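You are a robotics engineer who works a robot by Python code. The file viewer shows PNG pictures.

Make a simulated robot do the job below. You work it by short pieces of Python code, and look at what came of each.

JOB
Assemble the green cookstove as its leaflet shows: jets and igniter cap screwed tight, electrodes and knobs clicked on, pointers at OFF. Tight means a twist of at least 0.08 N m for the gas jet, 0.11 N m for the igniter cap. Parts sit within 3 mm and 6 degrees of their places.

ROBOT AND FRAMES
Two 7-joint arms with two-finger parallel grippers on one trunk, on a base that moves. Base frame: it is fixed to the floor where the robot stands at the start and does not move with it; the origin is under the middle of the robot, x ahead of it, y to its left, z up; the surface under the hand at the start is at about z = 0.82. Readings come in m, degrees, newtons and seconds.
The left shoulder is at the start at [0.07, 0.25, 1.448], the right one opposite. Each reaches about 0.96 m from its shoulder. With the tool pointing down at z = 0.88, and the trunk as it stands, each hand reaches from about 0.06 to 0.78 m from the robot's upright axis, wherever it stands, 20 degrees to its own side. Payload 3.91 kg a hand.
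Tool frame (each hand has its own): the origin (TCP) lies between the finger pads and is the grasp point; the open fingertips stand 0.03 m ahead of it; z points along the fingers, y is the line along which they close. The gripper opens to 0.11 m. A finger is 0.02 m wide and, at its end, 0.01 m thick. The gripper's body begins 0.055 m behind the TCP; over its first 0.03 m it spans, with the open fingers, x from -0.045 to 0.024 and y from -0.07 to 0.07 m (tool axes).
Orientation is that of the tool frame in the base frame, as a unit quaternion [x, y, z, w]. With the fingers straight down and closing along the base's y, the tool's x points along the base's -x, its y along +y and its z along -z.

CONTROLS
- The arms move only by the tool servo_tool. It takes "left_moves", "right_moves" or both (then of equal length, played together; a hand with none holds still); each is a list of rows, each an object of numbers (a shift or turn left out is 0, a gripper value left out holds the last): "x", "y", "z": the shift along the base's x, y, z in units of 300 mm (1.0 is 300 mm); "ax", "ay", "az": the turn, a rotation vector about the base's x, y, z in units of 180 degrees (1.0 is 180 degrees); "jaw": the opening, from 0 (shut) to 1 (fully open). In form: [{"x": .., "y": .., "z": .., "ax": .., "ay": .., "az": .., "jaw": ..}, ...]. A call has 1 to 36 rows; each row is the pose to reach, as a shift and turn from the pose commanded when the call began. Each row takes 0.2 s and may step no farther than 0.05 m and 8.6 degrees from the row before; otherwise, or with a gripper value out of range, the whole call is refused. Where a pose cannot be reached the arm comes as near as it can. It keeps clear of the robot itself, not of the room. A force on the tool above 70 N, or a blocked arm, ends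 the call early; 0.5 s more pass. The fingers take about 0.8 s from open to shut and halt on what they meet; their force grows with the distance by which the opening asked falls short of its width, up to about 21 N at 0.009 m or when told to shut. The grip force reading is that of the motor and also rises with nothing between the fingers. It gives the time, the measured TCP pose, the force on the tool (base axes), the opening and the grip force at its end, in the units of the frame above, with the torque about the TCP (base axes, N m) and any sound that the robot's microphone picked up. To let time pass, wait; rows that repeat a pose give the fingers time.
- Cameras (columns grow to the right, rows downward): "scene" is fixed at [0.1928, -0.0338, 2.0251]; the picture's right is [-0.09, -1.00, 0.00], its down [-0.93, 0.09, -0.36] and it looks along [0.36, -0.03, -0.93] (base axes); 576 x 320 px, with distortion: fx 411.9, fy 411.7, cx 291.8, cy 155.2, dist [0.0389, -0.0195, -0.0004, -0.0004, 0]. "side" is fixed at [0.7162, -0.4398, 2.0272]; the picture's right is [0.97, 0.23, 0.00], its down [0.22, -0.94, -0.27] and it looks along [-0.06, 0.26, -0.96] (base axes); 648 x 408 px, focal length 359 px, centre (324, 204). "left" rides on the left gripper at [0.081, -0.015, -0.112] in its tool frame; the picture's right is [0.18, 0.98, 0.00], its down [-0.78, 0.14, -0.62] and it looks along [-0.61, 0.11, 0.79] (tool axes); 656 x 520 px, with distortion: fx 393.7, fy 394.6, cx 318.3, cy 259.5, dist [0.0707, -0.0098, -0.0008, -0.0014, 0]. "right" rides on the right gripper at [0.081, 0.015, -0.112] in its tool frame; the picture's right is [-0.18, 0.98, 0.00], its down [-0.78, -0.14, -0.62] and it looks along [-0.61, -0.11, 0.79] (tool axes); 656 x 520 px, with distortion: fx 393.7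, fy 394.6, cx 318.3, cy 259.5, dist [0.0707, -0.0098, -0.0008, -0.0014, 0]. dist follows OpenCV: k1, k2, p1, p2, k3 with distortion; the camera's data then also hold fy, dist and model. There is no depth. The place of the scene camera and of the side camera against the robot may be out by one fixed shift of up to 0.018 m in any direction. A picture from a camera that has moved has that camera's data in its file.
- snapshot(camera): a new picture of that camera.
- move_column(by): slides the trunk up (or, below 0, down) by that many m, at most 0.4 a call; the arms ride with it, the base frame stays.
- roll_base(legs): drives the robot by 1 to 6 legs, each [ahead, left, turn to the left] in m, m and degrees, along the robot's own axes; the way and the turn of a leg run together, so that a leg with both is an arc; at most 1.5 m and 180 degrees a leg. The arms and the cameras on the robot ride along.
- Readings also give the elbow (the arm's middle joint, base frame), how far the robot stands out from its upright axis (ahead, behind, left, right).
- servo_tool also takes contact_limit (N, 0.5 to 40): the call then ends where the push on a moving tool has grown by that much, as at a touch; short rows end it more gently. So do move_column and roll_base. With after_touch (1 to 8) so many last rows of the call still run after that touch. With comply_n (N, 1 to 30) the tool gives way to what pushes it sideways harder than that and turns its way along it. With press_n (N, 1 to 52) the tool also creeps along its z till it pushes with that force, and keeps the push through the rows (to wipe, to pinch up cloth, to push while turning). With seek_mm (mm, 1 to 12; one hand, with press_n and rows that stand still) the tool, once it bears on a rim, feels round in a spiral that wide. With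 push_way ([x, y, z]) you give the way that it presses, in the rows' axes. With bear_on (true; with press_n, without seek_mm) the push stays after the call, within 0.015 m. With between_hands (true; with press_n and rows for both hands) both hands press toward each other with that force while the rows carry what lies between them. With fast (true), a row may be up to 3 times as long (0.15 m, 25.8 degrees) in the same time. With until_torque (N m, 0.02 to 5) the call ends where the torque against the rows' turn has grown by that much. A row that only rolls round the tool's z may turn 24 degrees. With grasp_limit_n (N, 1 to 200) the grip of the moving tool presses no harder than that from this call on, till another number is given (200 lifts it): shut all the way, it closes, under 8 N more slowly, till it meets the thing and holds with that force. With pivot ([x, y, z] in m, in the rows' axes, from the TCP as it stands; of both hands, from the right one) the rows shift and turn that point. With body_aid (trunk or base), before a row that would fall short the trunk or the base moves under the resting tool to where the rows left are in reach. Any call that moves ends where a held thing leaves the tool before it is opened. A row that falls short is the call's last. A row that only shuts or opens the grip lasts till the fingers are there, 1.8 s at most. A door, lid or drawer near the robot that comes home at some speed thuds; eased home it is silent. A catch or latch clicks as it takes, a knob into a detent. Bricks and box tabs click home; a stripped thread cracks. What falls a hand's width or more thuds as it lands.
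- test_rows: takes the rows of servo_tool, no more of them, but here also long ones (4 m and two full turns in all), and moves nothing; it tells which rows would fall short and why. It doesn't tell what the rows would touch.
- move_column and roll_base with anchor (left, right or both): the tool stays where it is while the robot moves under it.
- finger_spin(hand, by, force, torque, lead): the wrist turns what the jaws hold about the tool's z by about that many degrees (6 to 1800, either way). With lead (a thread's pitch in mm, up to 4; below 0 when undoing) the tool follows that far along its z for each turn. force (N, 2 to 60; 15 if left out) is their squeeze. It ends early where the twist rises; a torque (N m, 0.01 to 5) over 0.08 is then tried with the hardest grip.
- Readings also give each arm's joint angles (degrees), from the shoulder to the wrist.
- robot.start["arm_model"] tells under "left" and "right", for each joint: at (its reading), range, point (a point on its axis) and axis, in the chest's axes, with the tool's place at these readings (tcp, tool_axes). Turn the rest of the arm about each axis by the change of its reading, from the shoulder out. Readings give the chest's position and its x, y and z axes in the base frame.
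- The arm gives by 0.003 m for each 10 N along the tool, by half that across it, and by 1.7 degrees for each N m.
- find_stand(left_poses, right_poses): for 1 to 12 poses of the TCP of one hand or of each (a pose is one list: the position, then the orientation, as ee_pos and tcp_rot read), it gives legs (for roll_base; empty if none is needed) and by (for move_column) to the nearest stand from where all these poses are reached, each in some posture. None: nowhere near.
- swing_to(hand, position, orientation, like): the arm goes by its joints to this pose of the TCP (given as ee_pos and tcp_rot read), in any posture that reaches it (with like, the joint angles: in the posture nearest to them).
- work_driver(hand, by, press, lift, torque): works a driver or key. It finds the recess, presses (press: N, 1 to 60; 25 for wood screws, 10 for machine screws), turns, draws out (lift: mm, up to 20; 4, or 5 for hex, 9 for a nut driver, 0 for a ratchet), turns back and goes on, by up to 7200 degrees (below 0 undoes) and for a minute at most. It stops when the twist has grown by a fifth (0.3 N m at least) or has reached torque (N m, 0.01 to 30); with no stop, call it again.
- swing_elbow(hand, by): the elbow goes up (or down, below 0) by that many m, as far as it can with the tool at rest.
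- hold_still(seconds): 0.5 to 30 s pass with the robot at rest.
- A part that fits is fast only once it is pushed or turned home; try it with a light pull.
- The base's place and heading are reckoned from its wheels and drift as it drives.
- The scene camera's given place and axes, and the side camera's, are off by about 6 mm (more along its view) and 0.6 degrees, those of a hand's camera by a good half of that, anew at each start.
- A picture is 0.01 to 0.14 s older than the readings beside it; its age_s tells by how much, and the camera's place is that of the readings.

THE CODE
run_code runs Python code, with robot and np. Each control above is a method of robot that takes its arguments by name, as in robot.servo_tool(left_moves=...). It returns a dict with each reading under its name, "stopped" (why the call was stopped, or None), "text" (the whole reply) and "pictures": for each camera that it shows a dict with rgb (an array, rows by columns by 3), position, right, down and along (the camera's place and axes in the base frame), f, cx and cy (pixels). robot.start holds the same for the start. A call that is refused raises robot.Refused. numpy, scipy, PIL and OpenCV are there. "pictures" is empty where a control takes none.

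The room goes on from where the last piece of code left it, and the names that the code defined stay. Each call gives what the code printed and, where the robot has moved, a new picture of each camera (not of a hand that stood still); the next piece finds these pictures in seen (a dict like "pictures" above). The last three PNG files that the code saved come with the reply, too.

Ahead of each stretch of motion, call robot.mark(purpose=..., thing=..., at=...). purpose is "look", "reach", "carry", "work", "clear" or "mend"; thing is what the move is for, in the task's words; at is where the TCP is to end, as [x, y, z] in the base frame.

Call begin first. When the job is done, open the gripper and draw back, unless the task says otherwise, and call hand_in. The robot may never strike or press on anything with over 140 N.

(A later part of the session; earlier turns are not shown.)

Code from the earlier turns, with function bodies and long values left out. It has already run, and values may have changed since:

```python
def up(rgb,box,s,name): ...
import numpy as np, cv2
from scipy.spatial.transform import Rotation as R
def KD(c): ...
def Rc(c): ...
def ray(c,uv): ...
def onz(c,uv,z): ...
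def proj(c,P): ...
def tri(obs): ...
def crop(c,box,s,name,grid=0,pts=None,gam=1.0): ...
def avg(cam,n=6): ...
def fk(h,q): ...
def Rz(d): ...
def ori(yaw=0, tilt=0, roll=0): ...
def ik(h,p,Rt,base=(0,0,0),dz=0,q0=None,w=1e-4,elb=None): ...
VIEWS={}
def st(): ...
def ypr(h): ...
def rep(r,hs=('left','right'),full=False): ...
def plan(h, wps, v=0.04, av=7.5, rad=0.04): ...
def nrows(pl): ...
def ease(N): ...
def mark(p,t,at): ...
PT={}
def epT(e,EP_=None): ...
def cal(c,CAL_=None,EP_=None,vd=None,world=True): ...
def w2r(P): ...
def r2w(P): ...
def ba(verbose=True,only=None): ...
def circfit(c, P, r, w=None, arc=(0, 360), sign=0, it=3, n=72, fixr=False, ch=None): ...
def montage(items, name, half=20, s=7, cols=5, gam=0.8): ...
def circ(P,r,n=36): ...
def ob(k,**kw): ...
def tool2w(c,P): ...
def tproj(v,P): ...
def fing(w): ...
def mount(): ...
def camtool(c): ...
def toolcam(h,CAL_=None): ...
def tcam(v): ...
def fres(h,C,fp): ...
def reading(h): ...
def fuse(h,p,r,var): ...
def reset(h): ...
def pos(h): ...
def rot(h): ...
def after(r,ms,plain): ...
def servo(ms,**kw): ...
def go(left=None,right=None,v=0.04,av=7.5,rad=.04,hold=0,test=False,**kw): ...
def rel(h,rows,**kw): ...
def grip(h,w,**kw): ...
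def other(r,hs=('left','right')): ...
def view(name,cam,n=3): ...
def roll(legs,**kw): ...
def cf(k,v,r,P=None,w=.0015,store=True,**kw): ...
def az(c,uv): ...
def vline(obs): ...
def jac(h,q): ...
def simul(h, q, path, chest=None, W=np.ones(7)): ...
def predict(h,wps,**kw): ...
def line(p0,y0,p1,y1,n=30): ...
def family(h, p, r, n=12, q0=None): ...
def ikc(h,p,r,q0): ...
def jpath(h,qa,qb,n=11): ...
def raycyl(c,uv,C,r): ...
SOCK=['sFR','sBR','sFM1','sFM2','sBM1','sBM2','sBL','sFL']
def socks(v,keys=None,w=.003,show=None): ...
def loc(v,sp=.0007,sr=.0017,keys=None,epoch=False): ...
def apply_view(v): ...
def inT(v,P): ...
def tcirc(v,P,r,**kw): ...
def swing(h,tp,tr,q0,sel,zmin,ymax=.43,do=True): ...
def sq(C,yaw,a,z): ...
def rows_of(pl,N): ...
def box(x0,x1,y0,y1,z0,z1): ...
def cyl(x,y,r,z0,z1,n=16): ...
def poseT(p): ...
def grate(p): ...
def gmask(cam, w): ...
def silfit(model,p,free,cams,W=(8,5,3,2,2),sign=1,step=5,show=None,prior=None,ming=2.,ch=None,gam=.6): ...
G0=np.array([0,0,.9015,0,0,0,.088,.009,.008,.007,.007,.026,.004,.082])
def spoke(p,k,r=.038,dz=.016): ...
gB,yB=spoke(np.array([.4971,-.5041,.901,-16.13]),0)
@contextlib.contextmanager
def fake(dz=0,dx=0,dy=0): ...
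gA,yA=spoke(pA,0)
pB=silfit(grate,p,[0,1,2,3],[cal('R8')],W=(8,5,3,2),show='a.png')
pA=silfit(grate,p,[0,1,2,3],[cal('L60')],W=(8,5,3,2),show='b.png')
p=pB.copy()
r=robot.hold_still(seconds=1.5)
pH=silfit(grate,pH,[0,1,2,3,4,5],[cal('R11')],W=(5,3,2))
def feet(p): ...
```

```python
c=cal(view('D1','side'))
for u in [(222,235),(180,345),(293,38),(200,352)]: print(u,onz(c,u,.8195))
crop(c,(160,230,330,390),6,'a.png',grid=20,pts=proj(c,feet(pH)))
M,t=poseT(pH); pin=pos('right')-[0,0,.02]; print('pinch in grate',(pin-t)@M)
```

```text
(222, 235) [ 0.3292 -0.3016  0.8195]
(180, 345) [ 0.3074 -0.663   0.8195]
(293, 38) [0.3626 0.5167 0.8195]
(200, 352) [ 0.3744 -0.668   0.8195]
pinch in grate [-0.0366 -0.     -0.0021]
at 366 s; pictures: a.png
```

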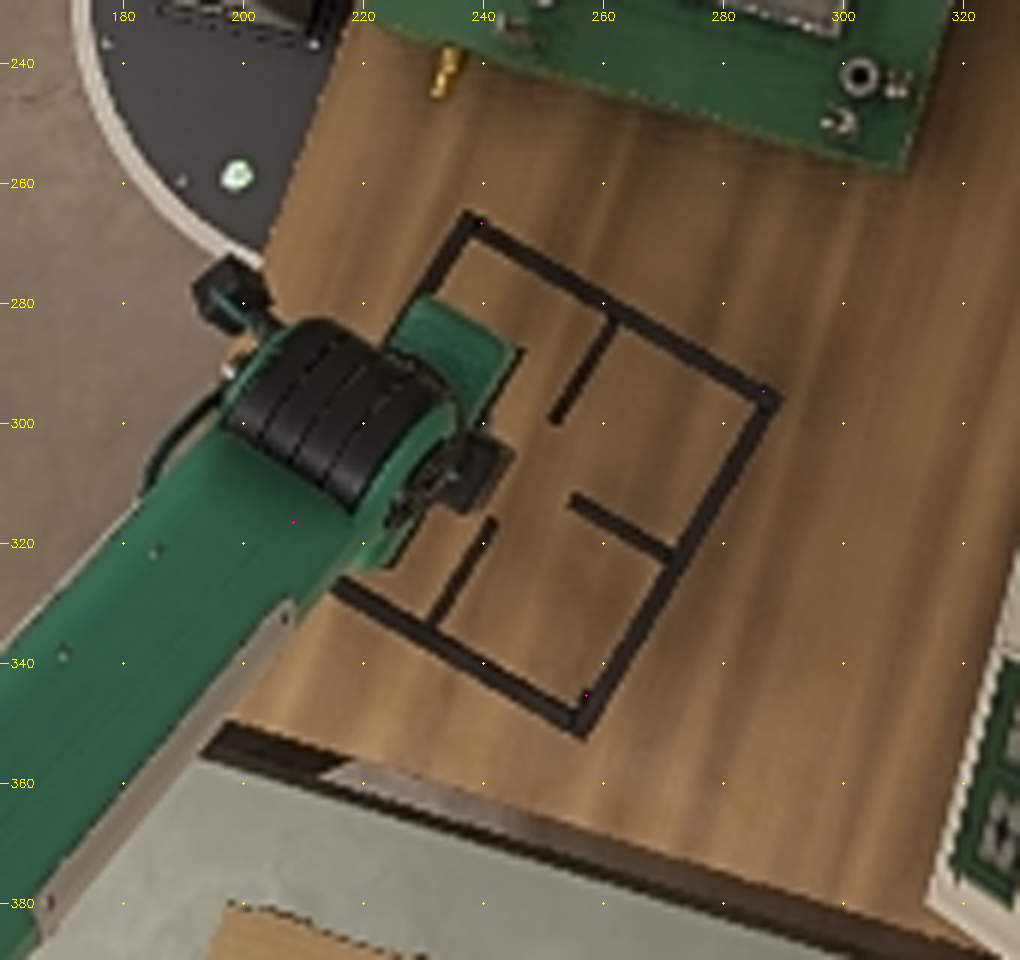

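```python
mark('mend','grate',pos('right')+[-.014,.004,-.0195])
a=np.radians(pH[3]); ex=np.array([np.cos(a),np.sin(a)])
def arcp(th): th=np.radians(th); return np.array([-.1246*np.cos(th)+.080*np.sin(th),.1246*np.sin(th)+.080*np.cos(th)])
rows=[]
for th in(8,5.5,3,1,0,0):
    d=arcp(th)-arcp(9.5); rows.append((*(ex*d[0]),d[1]))
print(np.round(rows,4))
rel('right',rows)
grip('right',.025)
view('R12','right')
p=pB.copy(); p[:2]-=ex*.0155
pB=silfit(grate,p,[0,1,2,3],[cal('R12')],W=(8,5,3,2))
def span(p,k,dz=.016):
    # TCP for spanning spoke k (direction yaw+90k from the centre)
    a=np.radians(p[3]+90*k); r=(.026+.0927)/2; return np.array([p[0]+r*np.cos(a),p[1]+r*np.sin(a),p[2]+dz])
gB=span(pB,1,.014); print(gB)
```

```text
[[-0.0025  0.0007 -0.0029]
 [-0.0064  0.0019 -0.0079]
 [-0.0101  0.003  -0.0131]
 [-0.0129  0.0038 -0.0173]
 [-0.0143  0.0042 -0.0195]
 [-0.0143  0.0042 -0.0195]]
t 367.2 stopped: None {"right joints allow a turn about the tool's z of": [320.0, -110.0]}
  right p [0.4475, -0.4877, 0.919] ypr [-16.3  -0.8  -0.1] F [0.2, 0.4, -2.5] T [-0.03, -0.29, -0.04] w 0.008 gf 21.4 elb [ 0.357 -0.767  1.337] q [  39   64 -103  116 -148   54  -87]
    est [ 0.4475 -0.4877  0.919 ]
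t 368.1 stopped: None {"right joints allow a turn about the tool's z of": [320.0, -110.0]}
  right p [0.4472, -0.4889, 0.919] ypr [-16.3  -0.8  -0.1] F [-0.4, 0.1, 0.5] T [0.04, 0.0, -0.02] w 0.0251 gf 0.0 elb [ 0.358 -0.77   1.342] q [  39   64 -103  116 -148   54  -87]
    {'right_mean force': [-0.51, 0.19, -1.18]}
    est [ 0.4473 -0.4883  0.919 ]
   view R12 cam-derived [ 0.4464 -0.4885  0.9188] est [ 0.447  -0.4884  0.9189]
fit [  0.4812  -0.4992   0.9002 -16.4304   0.       0.       0.088    0.0094   0.0077   0.008    0.005    0.026    0.004    0.082 ] n 459 med 0.19 sd [0.01 0.02 0.03 0.03]
[ 0.498  -0.4423  0.9142]
at 368 s; pictures: scene, right, side
```

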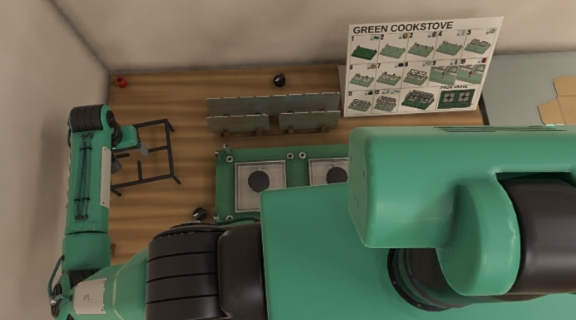

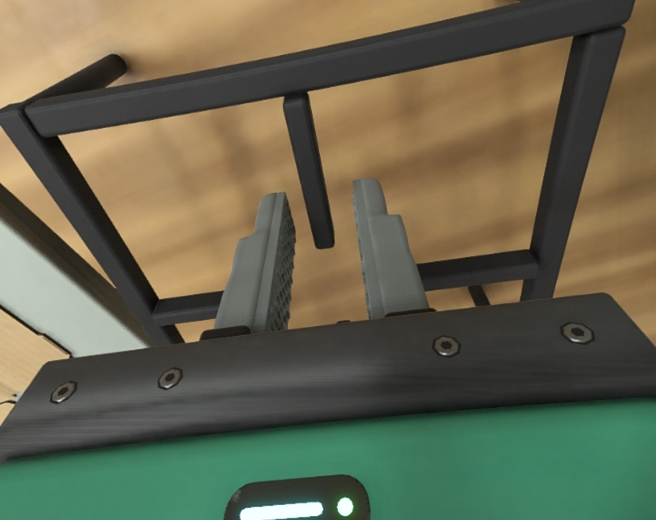

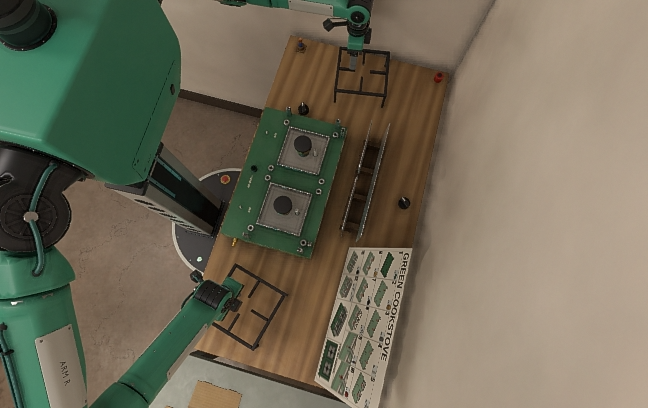

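```python
gB=span(pB,1,.017)
mark('mend','grate',gB)
p0=pos('right')
go(right=[(p0+[0,0,.035],None,None),(gB+[0,0,.04],ori(pB[3]),.088),(gB+[0,0,.035],None,.088)],v=.025,rad=.015,hold=1)
go(right=[(gB,None,None)],v=.015)
view('R13','right')
pB=silfit(grate,pB,[0,1,2,3],[cal('R13')],W=(8,5,3,2),show='a.png')
print(span(pB,1,.017),pos('right'))
```

```text
t 369.6 stopped: None {"right joints allow a turn about the tool's z of": [310.0, -110.0]}
  right p [0.4976, -0.4429, 0.9518] ypr [-16.2   1.   -0.1] F [0.0, -1.1, -0.1] T [0.01, 0.03, 0.01] w 0.0881 gf 0.0 elb [ 0.396 -0.749  1.329] q [  44   58 -100  117 -138   62  -90]
    est [ 0.4976 -0.4429  0.9518]
t 370.8 stopped: None {"right joints allow a turn about the tool's z of": [310.0, -110.0]}
  right p [0.4983, -0.443, 0.9171] ypr [-16.2   1.   -0.1] F [0.8, -0.4, -0.3] T [0.0, 0.01, -0.03] w 0.0881 gf 0.0 elb [ 0.399 -0.738  1.312] q [  42   56 -100  112 -139   59  -90]
    est [ 0.4981 -0.4427  0.9171]
   view R13 cam-derived [ 0.4977 -0.4419  0.917 ] est [ 0.498  -0.4424  0.9171]
fit [  0.4804  -0.4991   0.9009 -16.606    0.       0.       0.088    0.0094   0.0077   0.008    0.005    0.026    0.004    0.082 ] n 241 med 0.36 sd [0.07 0.03 0.07 0.08]
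[ 0.4974 -0.4423  0.9179] [ 0.498  -0.4424  0.9171]
at 371 s; pictures: scene, right, side, a.png
```

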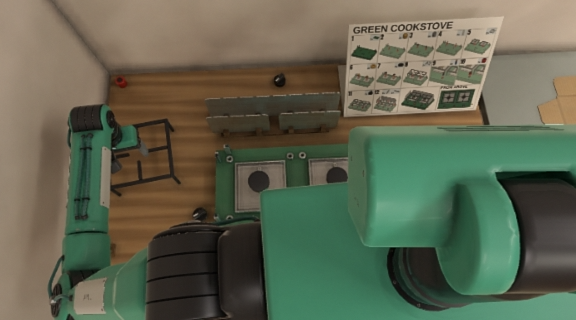

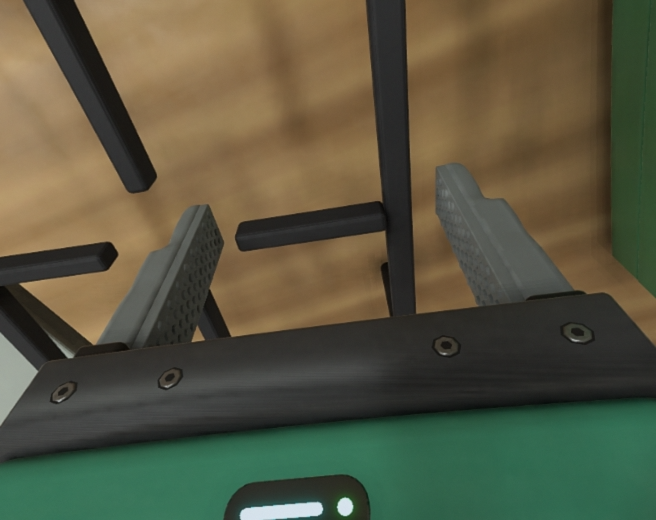

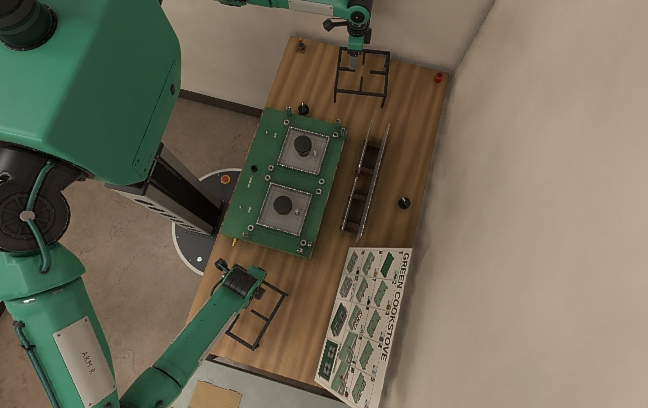

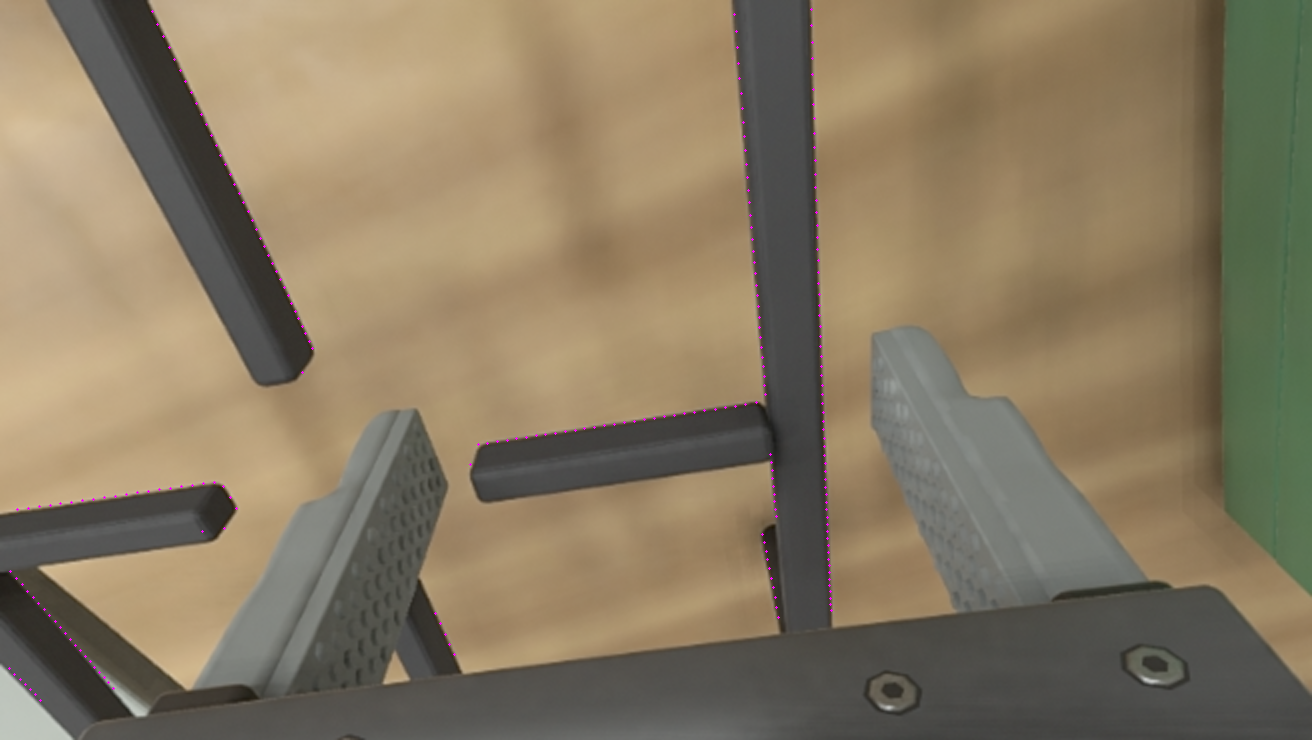

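```python
code='''
def bbox(x0,x1,y0,y1,z0,z1,b):
    return np.vstack([box(x0,x1,y0+b,y1-b,z0+b,z1-b),box(x0+b,x1-b,y0,y1,z0+b,z1-b),box(x0+b,x1-b,y0+b,y1-b,z0,z1)])
def grate(p):
    a,wb,hb,ws,hs,ri,rl,L,b,zs=p[6:16]; M,t=poseT(p); out=[]
    for k in range(4):
        Q=R.from_euler('z',90*k,degrees=True).as_matrix()
        for V in(bbox(a-wb/2,a+wb/2,-a-wb/2,a+wb/2,-hb,0,b),bbox(ri,a,-ws/2,ws/2,zs-hs,zs,b),cyl(a,a,rl,-L,-hb,12)):
            out.append(V@Q.T@M.T+t)
    return out
'''
exec(code); open('lib.py','a').write(code)
G0=np.array([0,0,.901,0,0,0,.088,.0095,.008,.008,.008,.026,.004,.082,.001,0.])
p=G0.copy(); p[:4]=pB[:4]
fr=[0,1,2,3,7,8,9,10,11,12,13,14,15]
q1=silfit(grate,p,fr,[cal('R12'),cal('R13')],W=(6,4,3,2),show='a.png')
p=G0.copy(); p[:4]=[.4971,-.5031,.901,-16.02]
q2=silfit(grate,p,fr,[cal('R8')],W=(6,4,3,2))
p=G0.copy(); p[:4]=pA[:4]
q3=silfit(grate,p,fr,[cal('L60')],W=(6,4,3,2))
```

```text
fit [  0.4812  -0.4993   0.9019 -16.4126   0.       0.       0.088    0.0096   0.0112   0.0084   0.0037   0.0266   0.0045   0.081    0.0019  -0.0049] n 689 med 0.19 sd [0.02 0.02 0.22 0.02 0.04 0.43 0.09 0.43 0.2  0.05 0.44 0.22 0.12]
fit [  0.4971  -0.5031   0.9023 -15.9983   0.       0.       0.088    0.0095   0.0102   0.0084   0.0026   0.0252   0.0045   0.0804   0.0013  -0.0049] n 476 med 0.14 sd [0.02 0.02 0.29 0.03 0.04 0.56 0.1  0.6  0.44 0.05 0.54 0.29 0.15]
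fit [0.6614 0.3753 0.9012 6.5076 0.     0.     0.088  0.0097 0.0098 0.0077 0.012  0.0262 0.0046 0.0802 0.0014 0.0042] n 383 med 0.03 sd [0.02 0.03 0.55 0.04 0.06 1.07 0.09 1.08 0.15 0.07 0.83 0.53 0.22]
at 371 s; pictures: a.png
```

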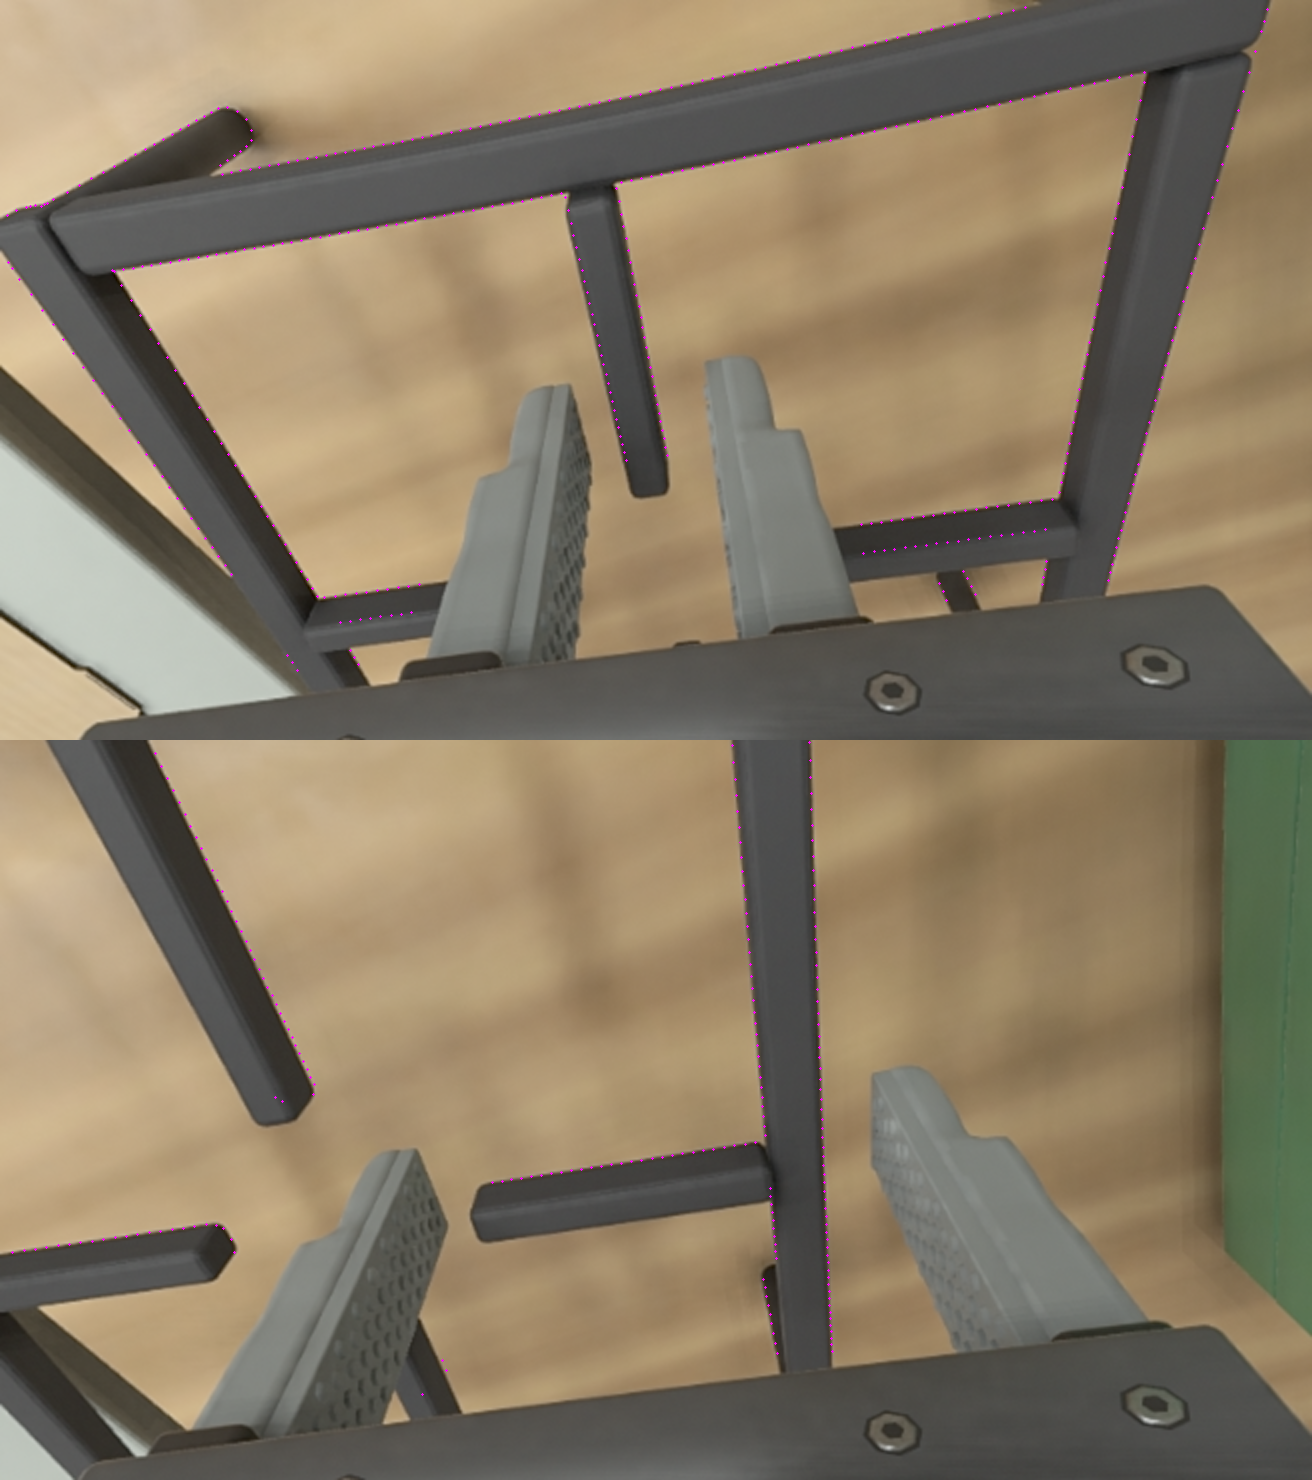

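```python
G0=np.array([0,0,.9015,0,0,0,.088,.0096,.010,.008,.012,.026,.0045,.081,.0014,0.004])
p=G0.copy(); p[:4]=pB[:4]
q1=silfit(grate,p,fr,[cal('R12'),cal('R13')],W=(5,3,2),show='a.png')
p=G0.copy(); p[:4]=[.4971,-.5031,.901,-16.02]
q2=silfit(grate,p,fr,[cal('R8')],W=(5,3,2))
p=G0.copy(); p[:4]=pB[:4]
q2=silfit(grate,p,[0,1,2,3,4,5],[cal('R13')],W=(5,3,2))
q2=silfit(grate,p,[0,1,2,3,4,5],[cal('R12')],W=(5,3,2))
crop(VIEWS['R11'],(60,20,140,100),10,'b.png')
```

```text
fit [  0.4812  -0.4993   0.9019 -16.4143   0.       0.       0.088    0.0096   0.0111   0.008    0.0126   0.0263   0.0045   0.0809   0.0018   0.0039] n 782 med 0.20 sd [0.02 0.02 0.21 0.02 0.04 0.4  0.12 0.38 0.15 0.05 0.47 0.2  0.11]
fit [  0.4972  -0.503    0.9021 -15.9991   0.       0.       0.088    0.0095   0.0099   0.0076   0.0118   0.0261   0.0045   0.0799   0.0012   0.004 ] n 475 med 0.18 sd [0.02 0.02 0.26 0.03 0.04 0.49 0.13 0.53 0.19 0.05 0.53 0.25 0.13]
fit [  0.4806  -0.4992   0.902  -16.501   -0.3719  -0.224    0.088    0.0096   0.01     0.008    0.012    0.026    0.0045   0.081    0.0014   0.004 ] n 329 med 0.20 sd [0.05 0.02 0.05 0.05 0.16 0.11]
fit [  0.4813  -0.499    0.9015 -16.483   -0.1833  -0.2181   0.088    0.0096   0.01     0.008    0.012    0.026    0.0045   0.081    0.0014   0.004 ] n 482 med 0.19 sd [0.02 0.03 0.04 0.03 0.07 0.07]
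at 371 s; pictures: a.png, b.png
```

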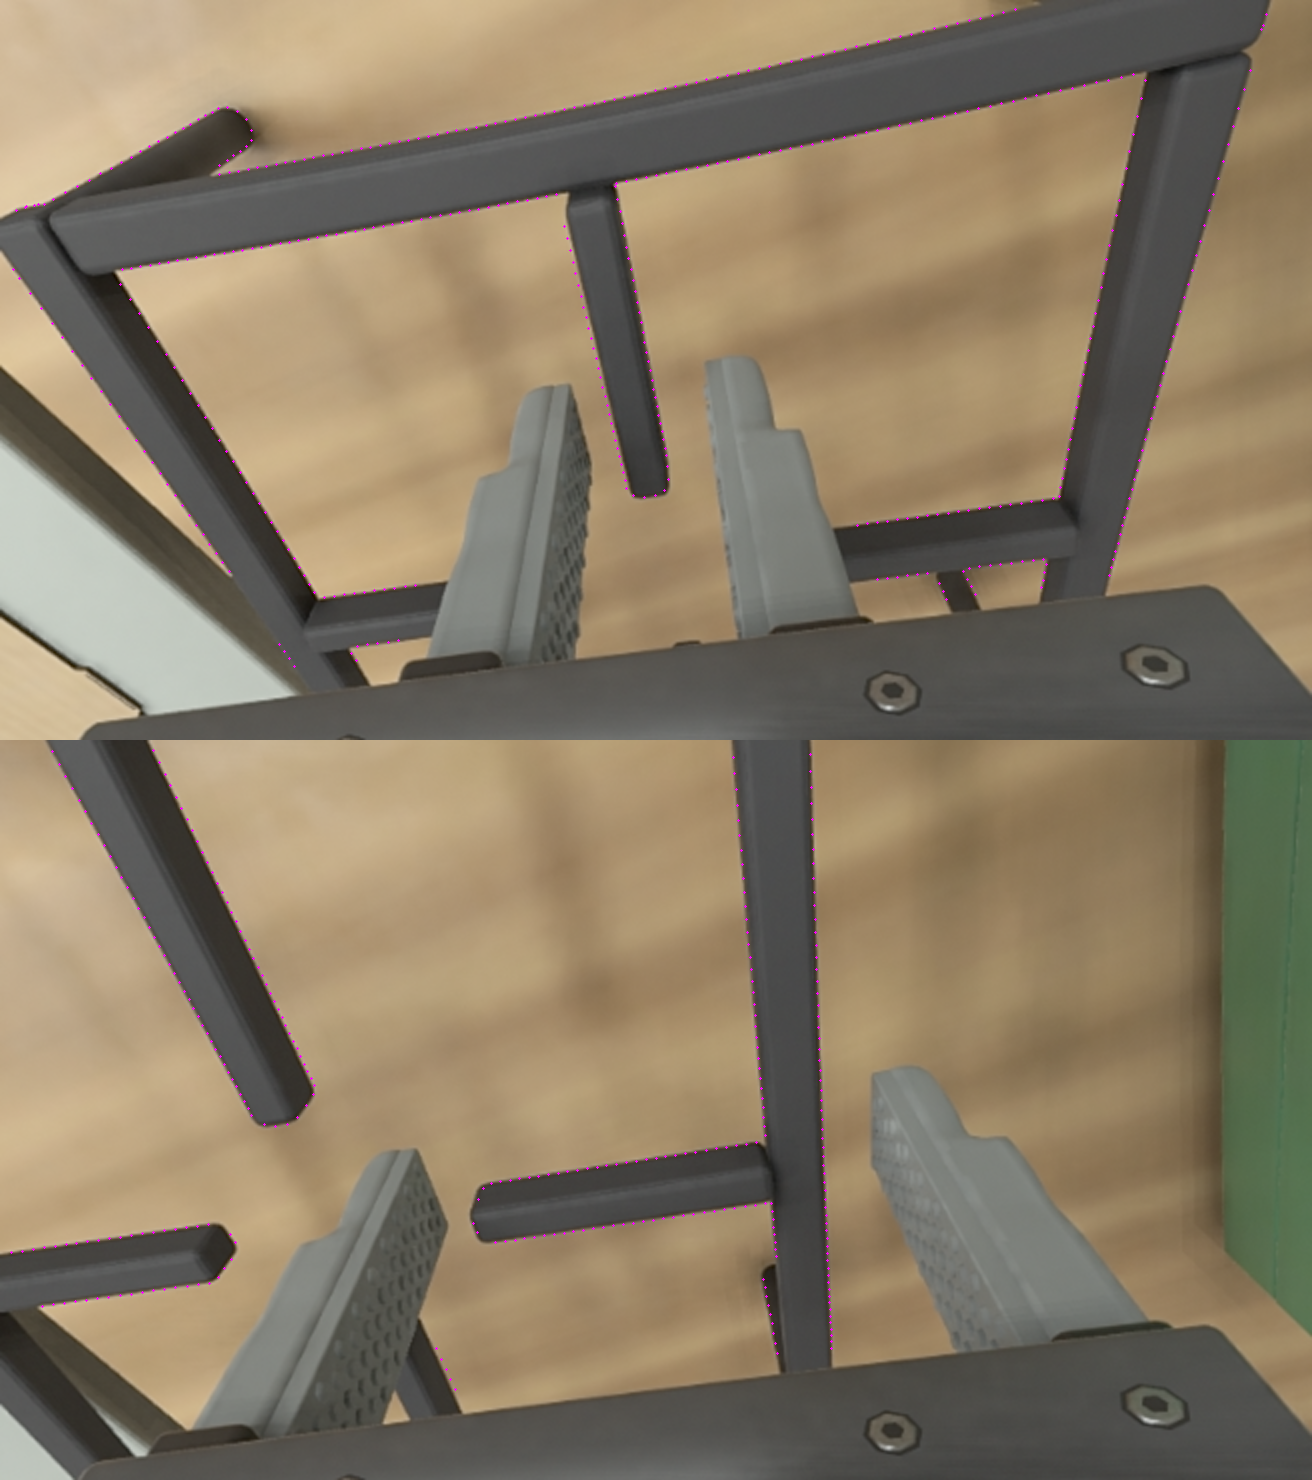

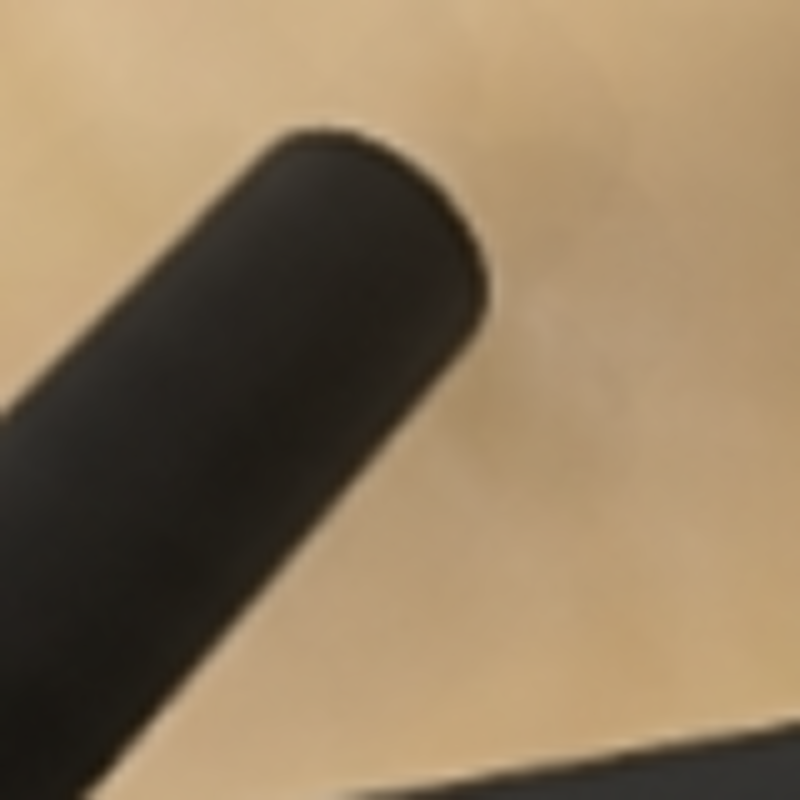

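```python
grip('right',0)
mark('carry','grate',[.525,-.121,.98])
rel('right',[(0,0,.004),(0,0,.011),(0,0,.018),(0,0,.02),(0,0,.02),(0,0,.02)])
view('R14','right')
p=G0.copy(); p[:4]=pB[:4]; p[2]=.9215
pH=silfit(grate,p,[0,1,2,3,4,5],[cal('R14')],W=(12,8,5,3,2),show='a.png'); print(feet(pH))
```

```text
t 371.9 stopped: None {"right joints allow a turn about the tool's z of": [310.0, -110.0]}
  right p [0.4981, -0.4418, 0.9167] ypr [-16.2   1.   -0.1] F [0.1, -2.0, 2.7] T [0.01, 0.01, 0.0] w 0.0669 gf 21.2 elb [ 0.399 -0.738  1.312] q [  42   56 -100  112 -139   59  -90]
    {'right_mean force': [-0.29, -0.69, 1.02]}
    est [ 0.498  -0.4423  0.917 ]
t 373.5 stopped: None {"right joints allow a turn about the tool's z of": [310.0, -110.0]}
  right p [0.4971, -0.4408, 0.9373] ypr [-16.2   0.9  -0. ] F [-0.4, 0.1, -7.0] T [0.43, -0.08, 0.07] w 0.0669 gf 21.0 elb [ 0.397 -0.742  1.323] q [  43   57 -100  115 -139   61  -90]
    {'right_mean force': [0.14, 0.28, -7.03]}
    est [ 0.4978 -0.4419  0.9371]
   view R14 cam-derived [ 0.4988 -0.4401  0.937 ] est [ 0.498  -0.4415  0.937 ]
fit [  0.4813  -0.4985   0.9216 -16.4403  -0.3724  -0.197    0.088    0.0096   0.01     0.008    0.012    0.026    0.0045   0.081    0.0014   0.004 ] n 302 med 0.21 sd [0.06 0.03 0.05 0.04 0.14 0.1 ]
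[[ 0.3724 -0.5584  0.8394]
 [ 0.4222 -0.3896  0.8387]
 [ 0.5412 -0.6082  0.8405]
 [ 0.591  -0.4394  0.8399]]
at 374 s; pictures: scene, right, side, a.png
```

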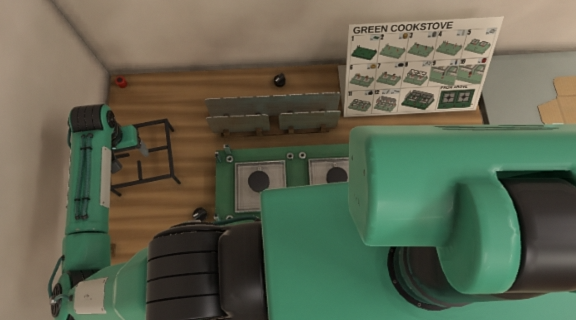

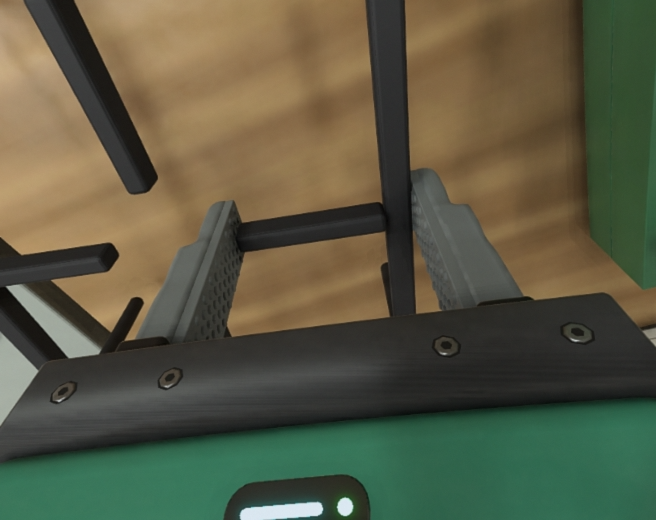

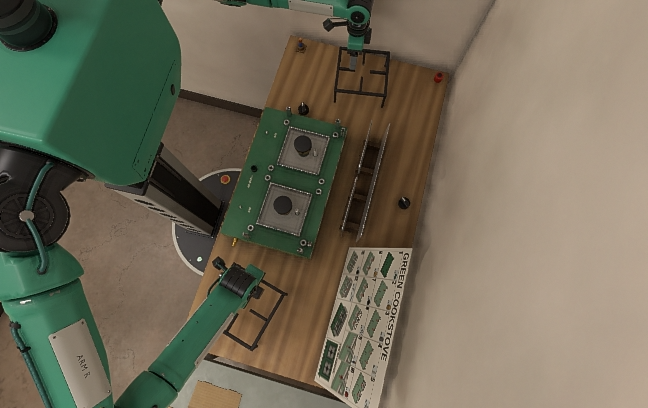

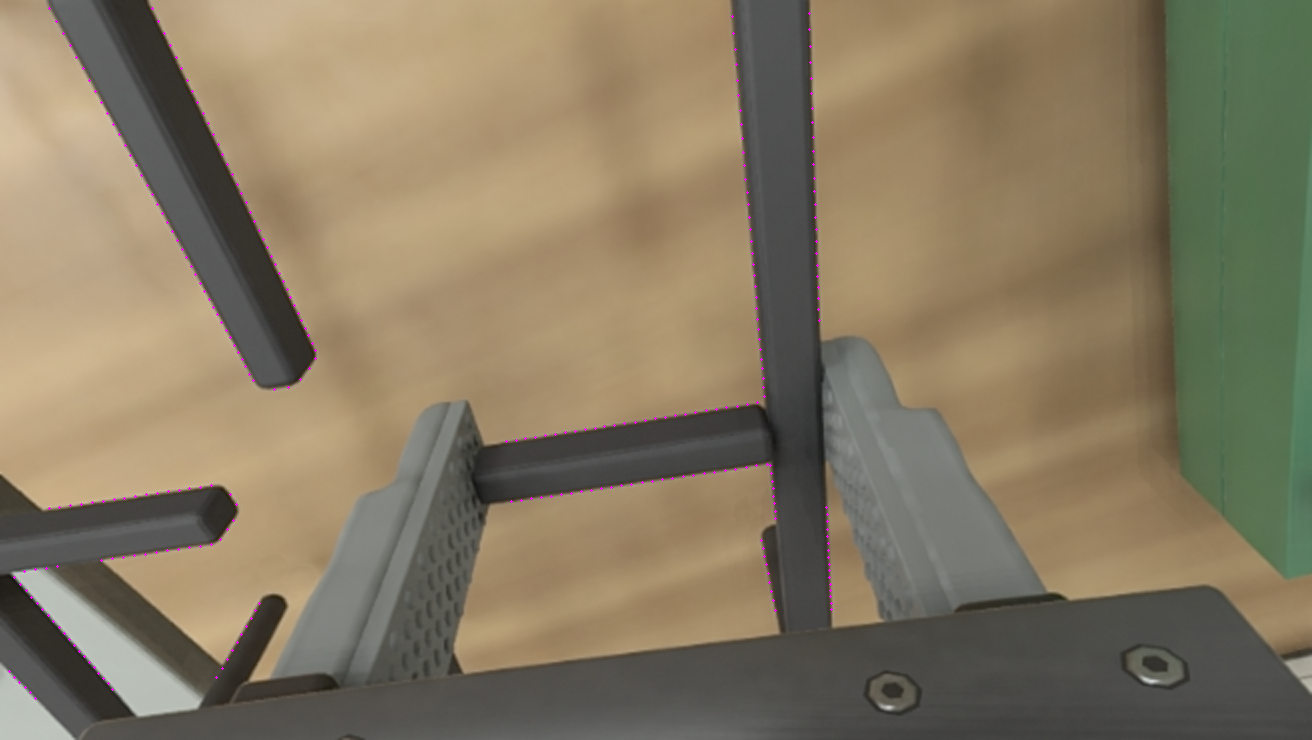

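```python
def sockpose(keys):
    S=np.array([PT[k] for k in keys]); C=S.mean(0); L=np.array([[-1,-1],[-1,1],[1,-1],[1,1]])
    d=S[:,:2]-C[:2]; yaw=np.degrees(np.arctan2((L[:,0]*d[:,1]-L[:,1]*d[:,0]).sum(),(L*d).sum())); return C,yaw,np.linalg.norm(d,axis=1)/2**.5
KR=['sFR','sFM1','sBR','sBM1']; KL=['sFM2','sFL','sBM2','sBL']
CR,yR,_=sockpose(KR); print(CR,yR,_); CL,yL,_=sockpose(KL); print(CL,yL,_)
def target(h,p,C,yaw,hover):
    Q=R.from_euler('z',yaw-p[3],degrees=True); f=feet(p).mean(0)
    return np.array(C)+[0,0,hover]+Q.apply(pos(h)-f),Q*rot(h)
tp,tr=target('right',pH,CR,yR,.008); print(tp)
p0=pos('right')
mark('carry','grate',tp-[0,0,.016])
go(right=[([p0[0],p0[1],1.062],None,None),([tp[0],tp[1],1.062],tr,None),(tp,None,None)],v=.03,rad=.025,hold=1)
view('R15','right')
print(socks('R15',show='b.png'))
p=pH.copy(); p[:4]=[CR[0],CR[1],CR[2]+.082+.008,yR]
pH2=silfit(grate,p,[0,1,2,3,4,5],[cal('R15')],W=(6,4,3,2),show='a.png'); print(feet(pH2)-[PT[k] for k in KR])
```

```text
[ 0.5222 -0.1806  0.8874] -2.32745873445395 [0.0881 0.0881 0.088  0.0881]
[0.5307 0.0312 0.8875] -2.2796592877465893 [0.088  0.0879 0.088  0.0879]
[ 0.524  -0.121   0.9929]
t 378.2 stopped: None {"right joints allow a turn about the tool's z of": [280.0, -110.0]}
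  right p [0.5229, -0.1214, 0.992] ypr [-2.3  0.8  0.3] F [0.0, -0.9, -7.2] T [0.39, 0.01, 0.02] w 0.0671 gf 21.3 elb [ 0.542 -0.49   1.244] q [  51   13  -99  102 -131   82  -82]
    est [ 0.5231 -0.1213  0.9921]
   view R15 cam-derived [ 0.5232 -0.1202  0.9911] est [ 0.5231 -0.1208  0.9916]
[]
fit [ 0.5207 -0.1801  0.9756 -2.4666 -0.3152  0.3918  0.088   0.0096  0.01    0.008   0.012   0.026   0.0045  0.081   0.0014  0.004 ] n 309 med 0.22 sd [0.05 0.03 0.05 0.04 0.13 0.1 ]
[[-0.0012  0.0014  0.005 ]
 [-0.0007  0.0012  0.0062]
 [-0.0012  0.001   0.0061]
 [-0.0009  0.0008  0.0072]]
at 378 s; pictures: scene, right, side, a.png
```

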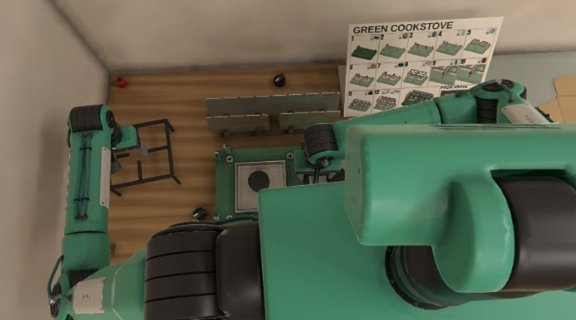

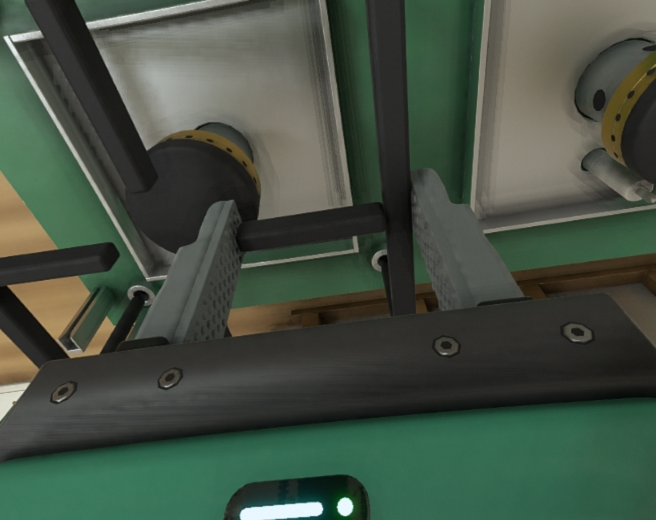

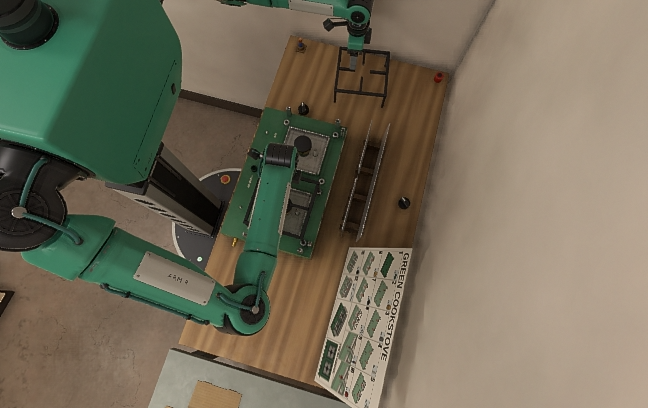

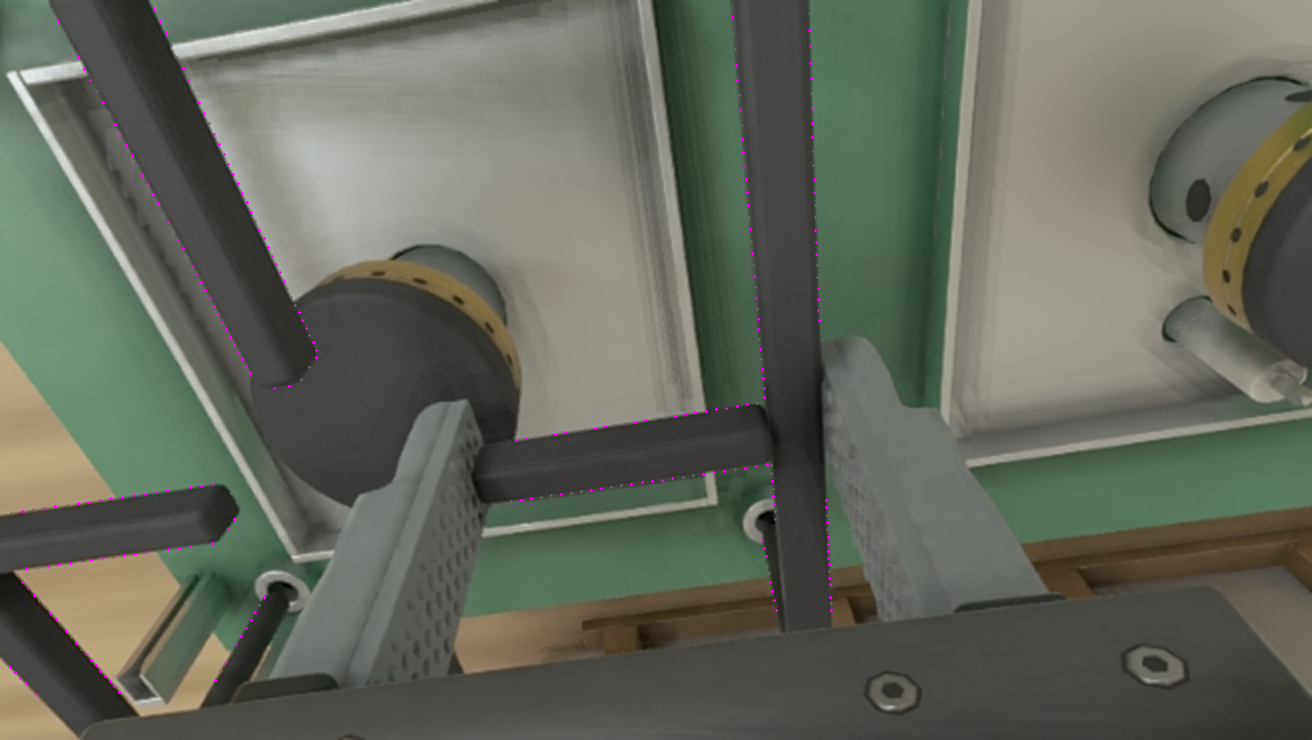

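```python
c=cal('R15'); its=[]
for k,arc in(('sBR',(70,290)),('sBM1',(190,340))):
    P_,r_,e,E=circfit(c,PT[k],.0096,w=.003,sign=-1,it=4,arc=arc,fixr=True); print(k,P_-PT[k],e)
    F=feet(pH2)[KR.index(k)]+[0,0,.001]
    its.append((k,'R15',proj(c,P_),np.vstack([E,proj(c,circ(P_,.005,20))])))
    its.append((k,'R15',proj(c,P_),proj(c,np.vstack([circ(F,.0045,20),circ(F+[0,0,.02],.0045,20)]))))
montage(its,'a.png',half=22,s=12,cols=2)
for v in ('L59','L58','L55'):
    cc=cal(v)
    for k in SOCK:
        u=proj(cc,PT[k])
        if 15<u[0]<640 and 15<u[1]<260:
            P_,r_,e,E=circfit(cc,PT[k],.0096,w=.002,sign=-1,it=4); P2,r2,e2,E2=circfit(cc,P_,.005,w=.0012,sign=1,it=3); print(v,k,round(r_,5),round(r2,5),round(e2,5))
```

```text
sBR [ 0.0002 -0.0006  0.    ] 0.0001405535636222902
sBM1 [-0.0002  0.0002  0.    ] 0.00011736284057409663
L59 sFM1 0.00913 0.0057 8e-05
L59 sFM2 0.00913 0.00567 8e-05
L59 sBL 0.00955 0.00546 5e-05
L58 sFM1 0.00913 0.00571 7e-05
L58 sFM2 0.00902 0.00577 8e-05
L58 sBL 0.00953 0.00546 4e-05
L55 sFR 0.00917 0.00571 8e-05
L55 sBM1 0.00954 0.00548 4e-05
L55 sBM2 0.00957 0.00548 4e-05
at 378 s; pictures: a.png
```

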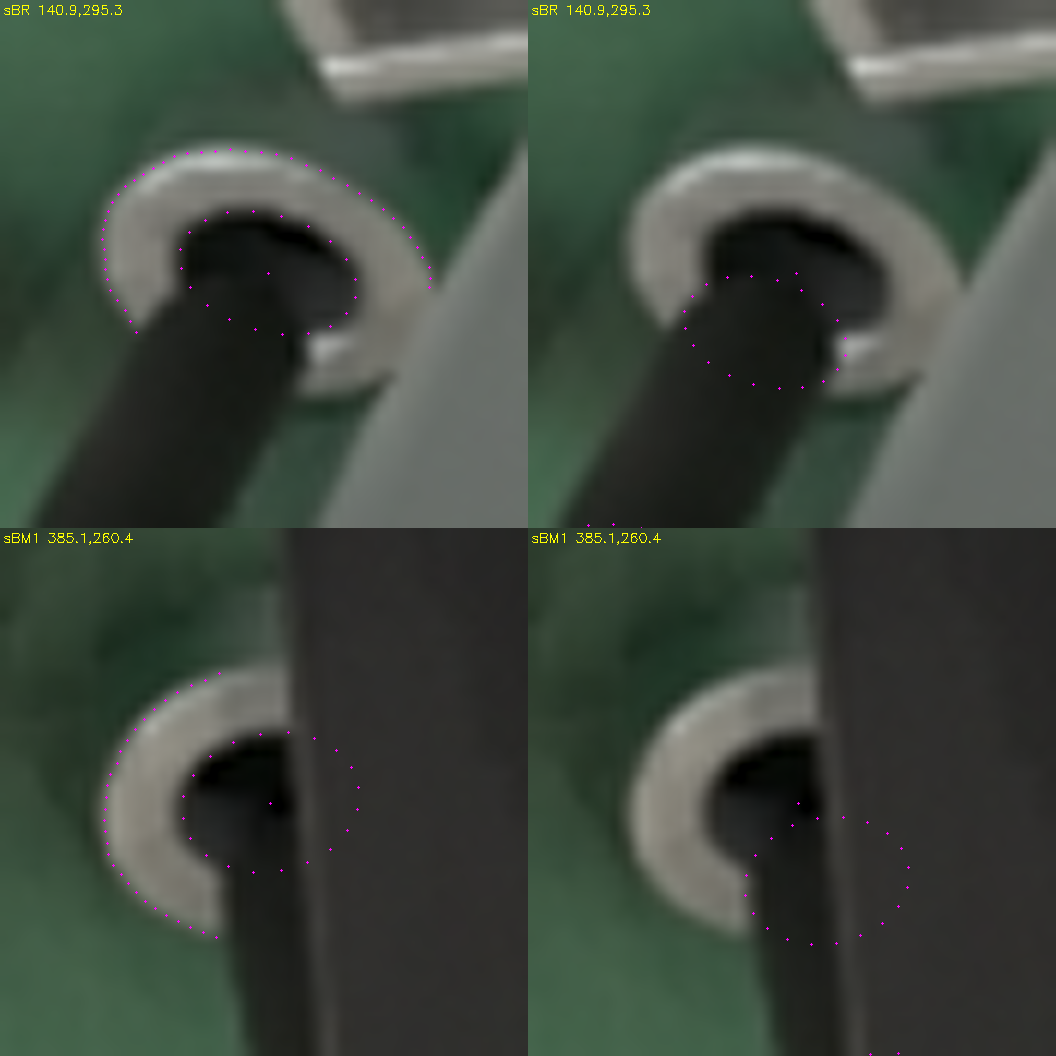

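```python
rel('right',[(.0005,-.0011,-.002),(.0005,-.0011,-.004),(.0005,-.0011,-.004)])
view('R16','right')
p=pH2.copy(); p[:3]+=[.0008,-.001,-.0035]
pH3=silfit(grate,p,[0,1,2,3,4,5],[cal('R16')],W=(4,3,2)); print(feet(pH3)-[PT[k] for k in KR])
def chk(v,p,K,arcs):
    c=cal(v); its=[]
    for k,arc in arcs:
        P_,r_,e,E=circfit(c,PT[k],.00955,w=.003,sign=-1,it=4,arc=arc,fixr=True); F=feet(p)[K.index(k)]; print(k,'sock',P_-PT[k],'e %.5f'%e,'foot-sock',F-P_)
        its.append((k,v,proj(c,P_),np.vstack([E,proj(c,circ(F+[0,0,.001],.0045,20))])))
    montage(its,'a.png',half=22,s=12,cols=2)
chk('R16',pH3,KR,(('sBR',(70,290)),('sBM1',(190,340))))
```

```text
t 378.9 stopped: None {"right joints allow a turn about the tool's z of": [290.0, -110.0]}
  right p [0.5246, -0.1233, 0.9877] ypr [-2.2  0.9  0.3] F [0.1, -1.4, -7.1] T [0.4, 0.02, 0.04] w 0.0671 gf 20.8 elb [ 0.542 -0.491  1.243] q [  50   14  -99  102 -131   82  -83]
    est [ 0.5239 -0.1224  0.9877]
   view R16 cam-derived [ 0.5243 -0.1222  0.988 ] est [ 0.524  -0.1223  0.9877]
fit [ 0.5215 -0.1816  0.9716 -2.4852 -0.2656  0.3302  0.088   0.0096  0.01    0.008   0.012   0.026   0.0045  0.081   0.0014  0.004 ] n 308 med 0.24 sd [0.05 0.03 0.05 0.05 0.13 0.11]
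[[-0.0005 -0.0001  0.0012]
 [ 0.0001 -0.0004  0.0022]
 [-0.0005 -0.0006  0.0021]
 [-0.0001 -0.0008  0.0031]]
sBR sock [-0.0004  0.0001  0.    ] e 0.00012 foot-sock [-0.0001 -0.0007  0.0021]
sBM1 sock [-0.0007  0.0005  0.    ] e 0.00010 foot-sock [ 0.0006 -0.0013  0.0031]
at 379 s; pictures: scene, right, side, a.png
```

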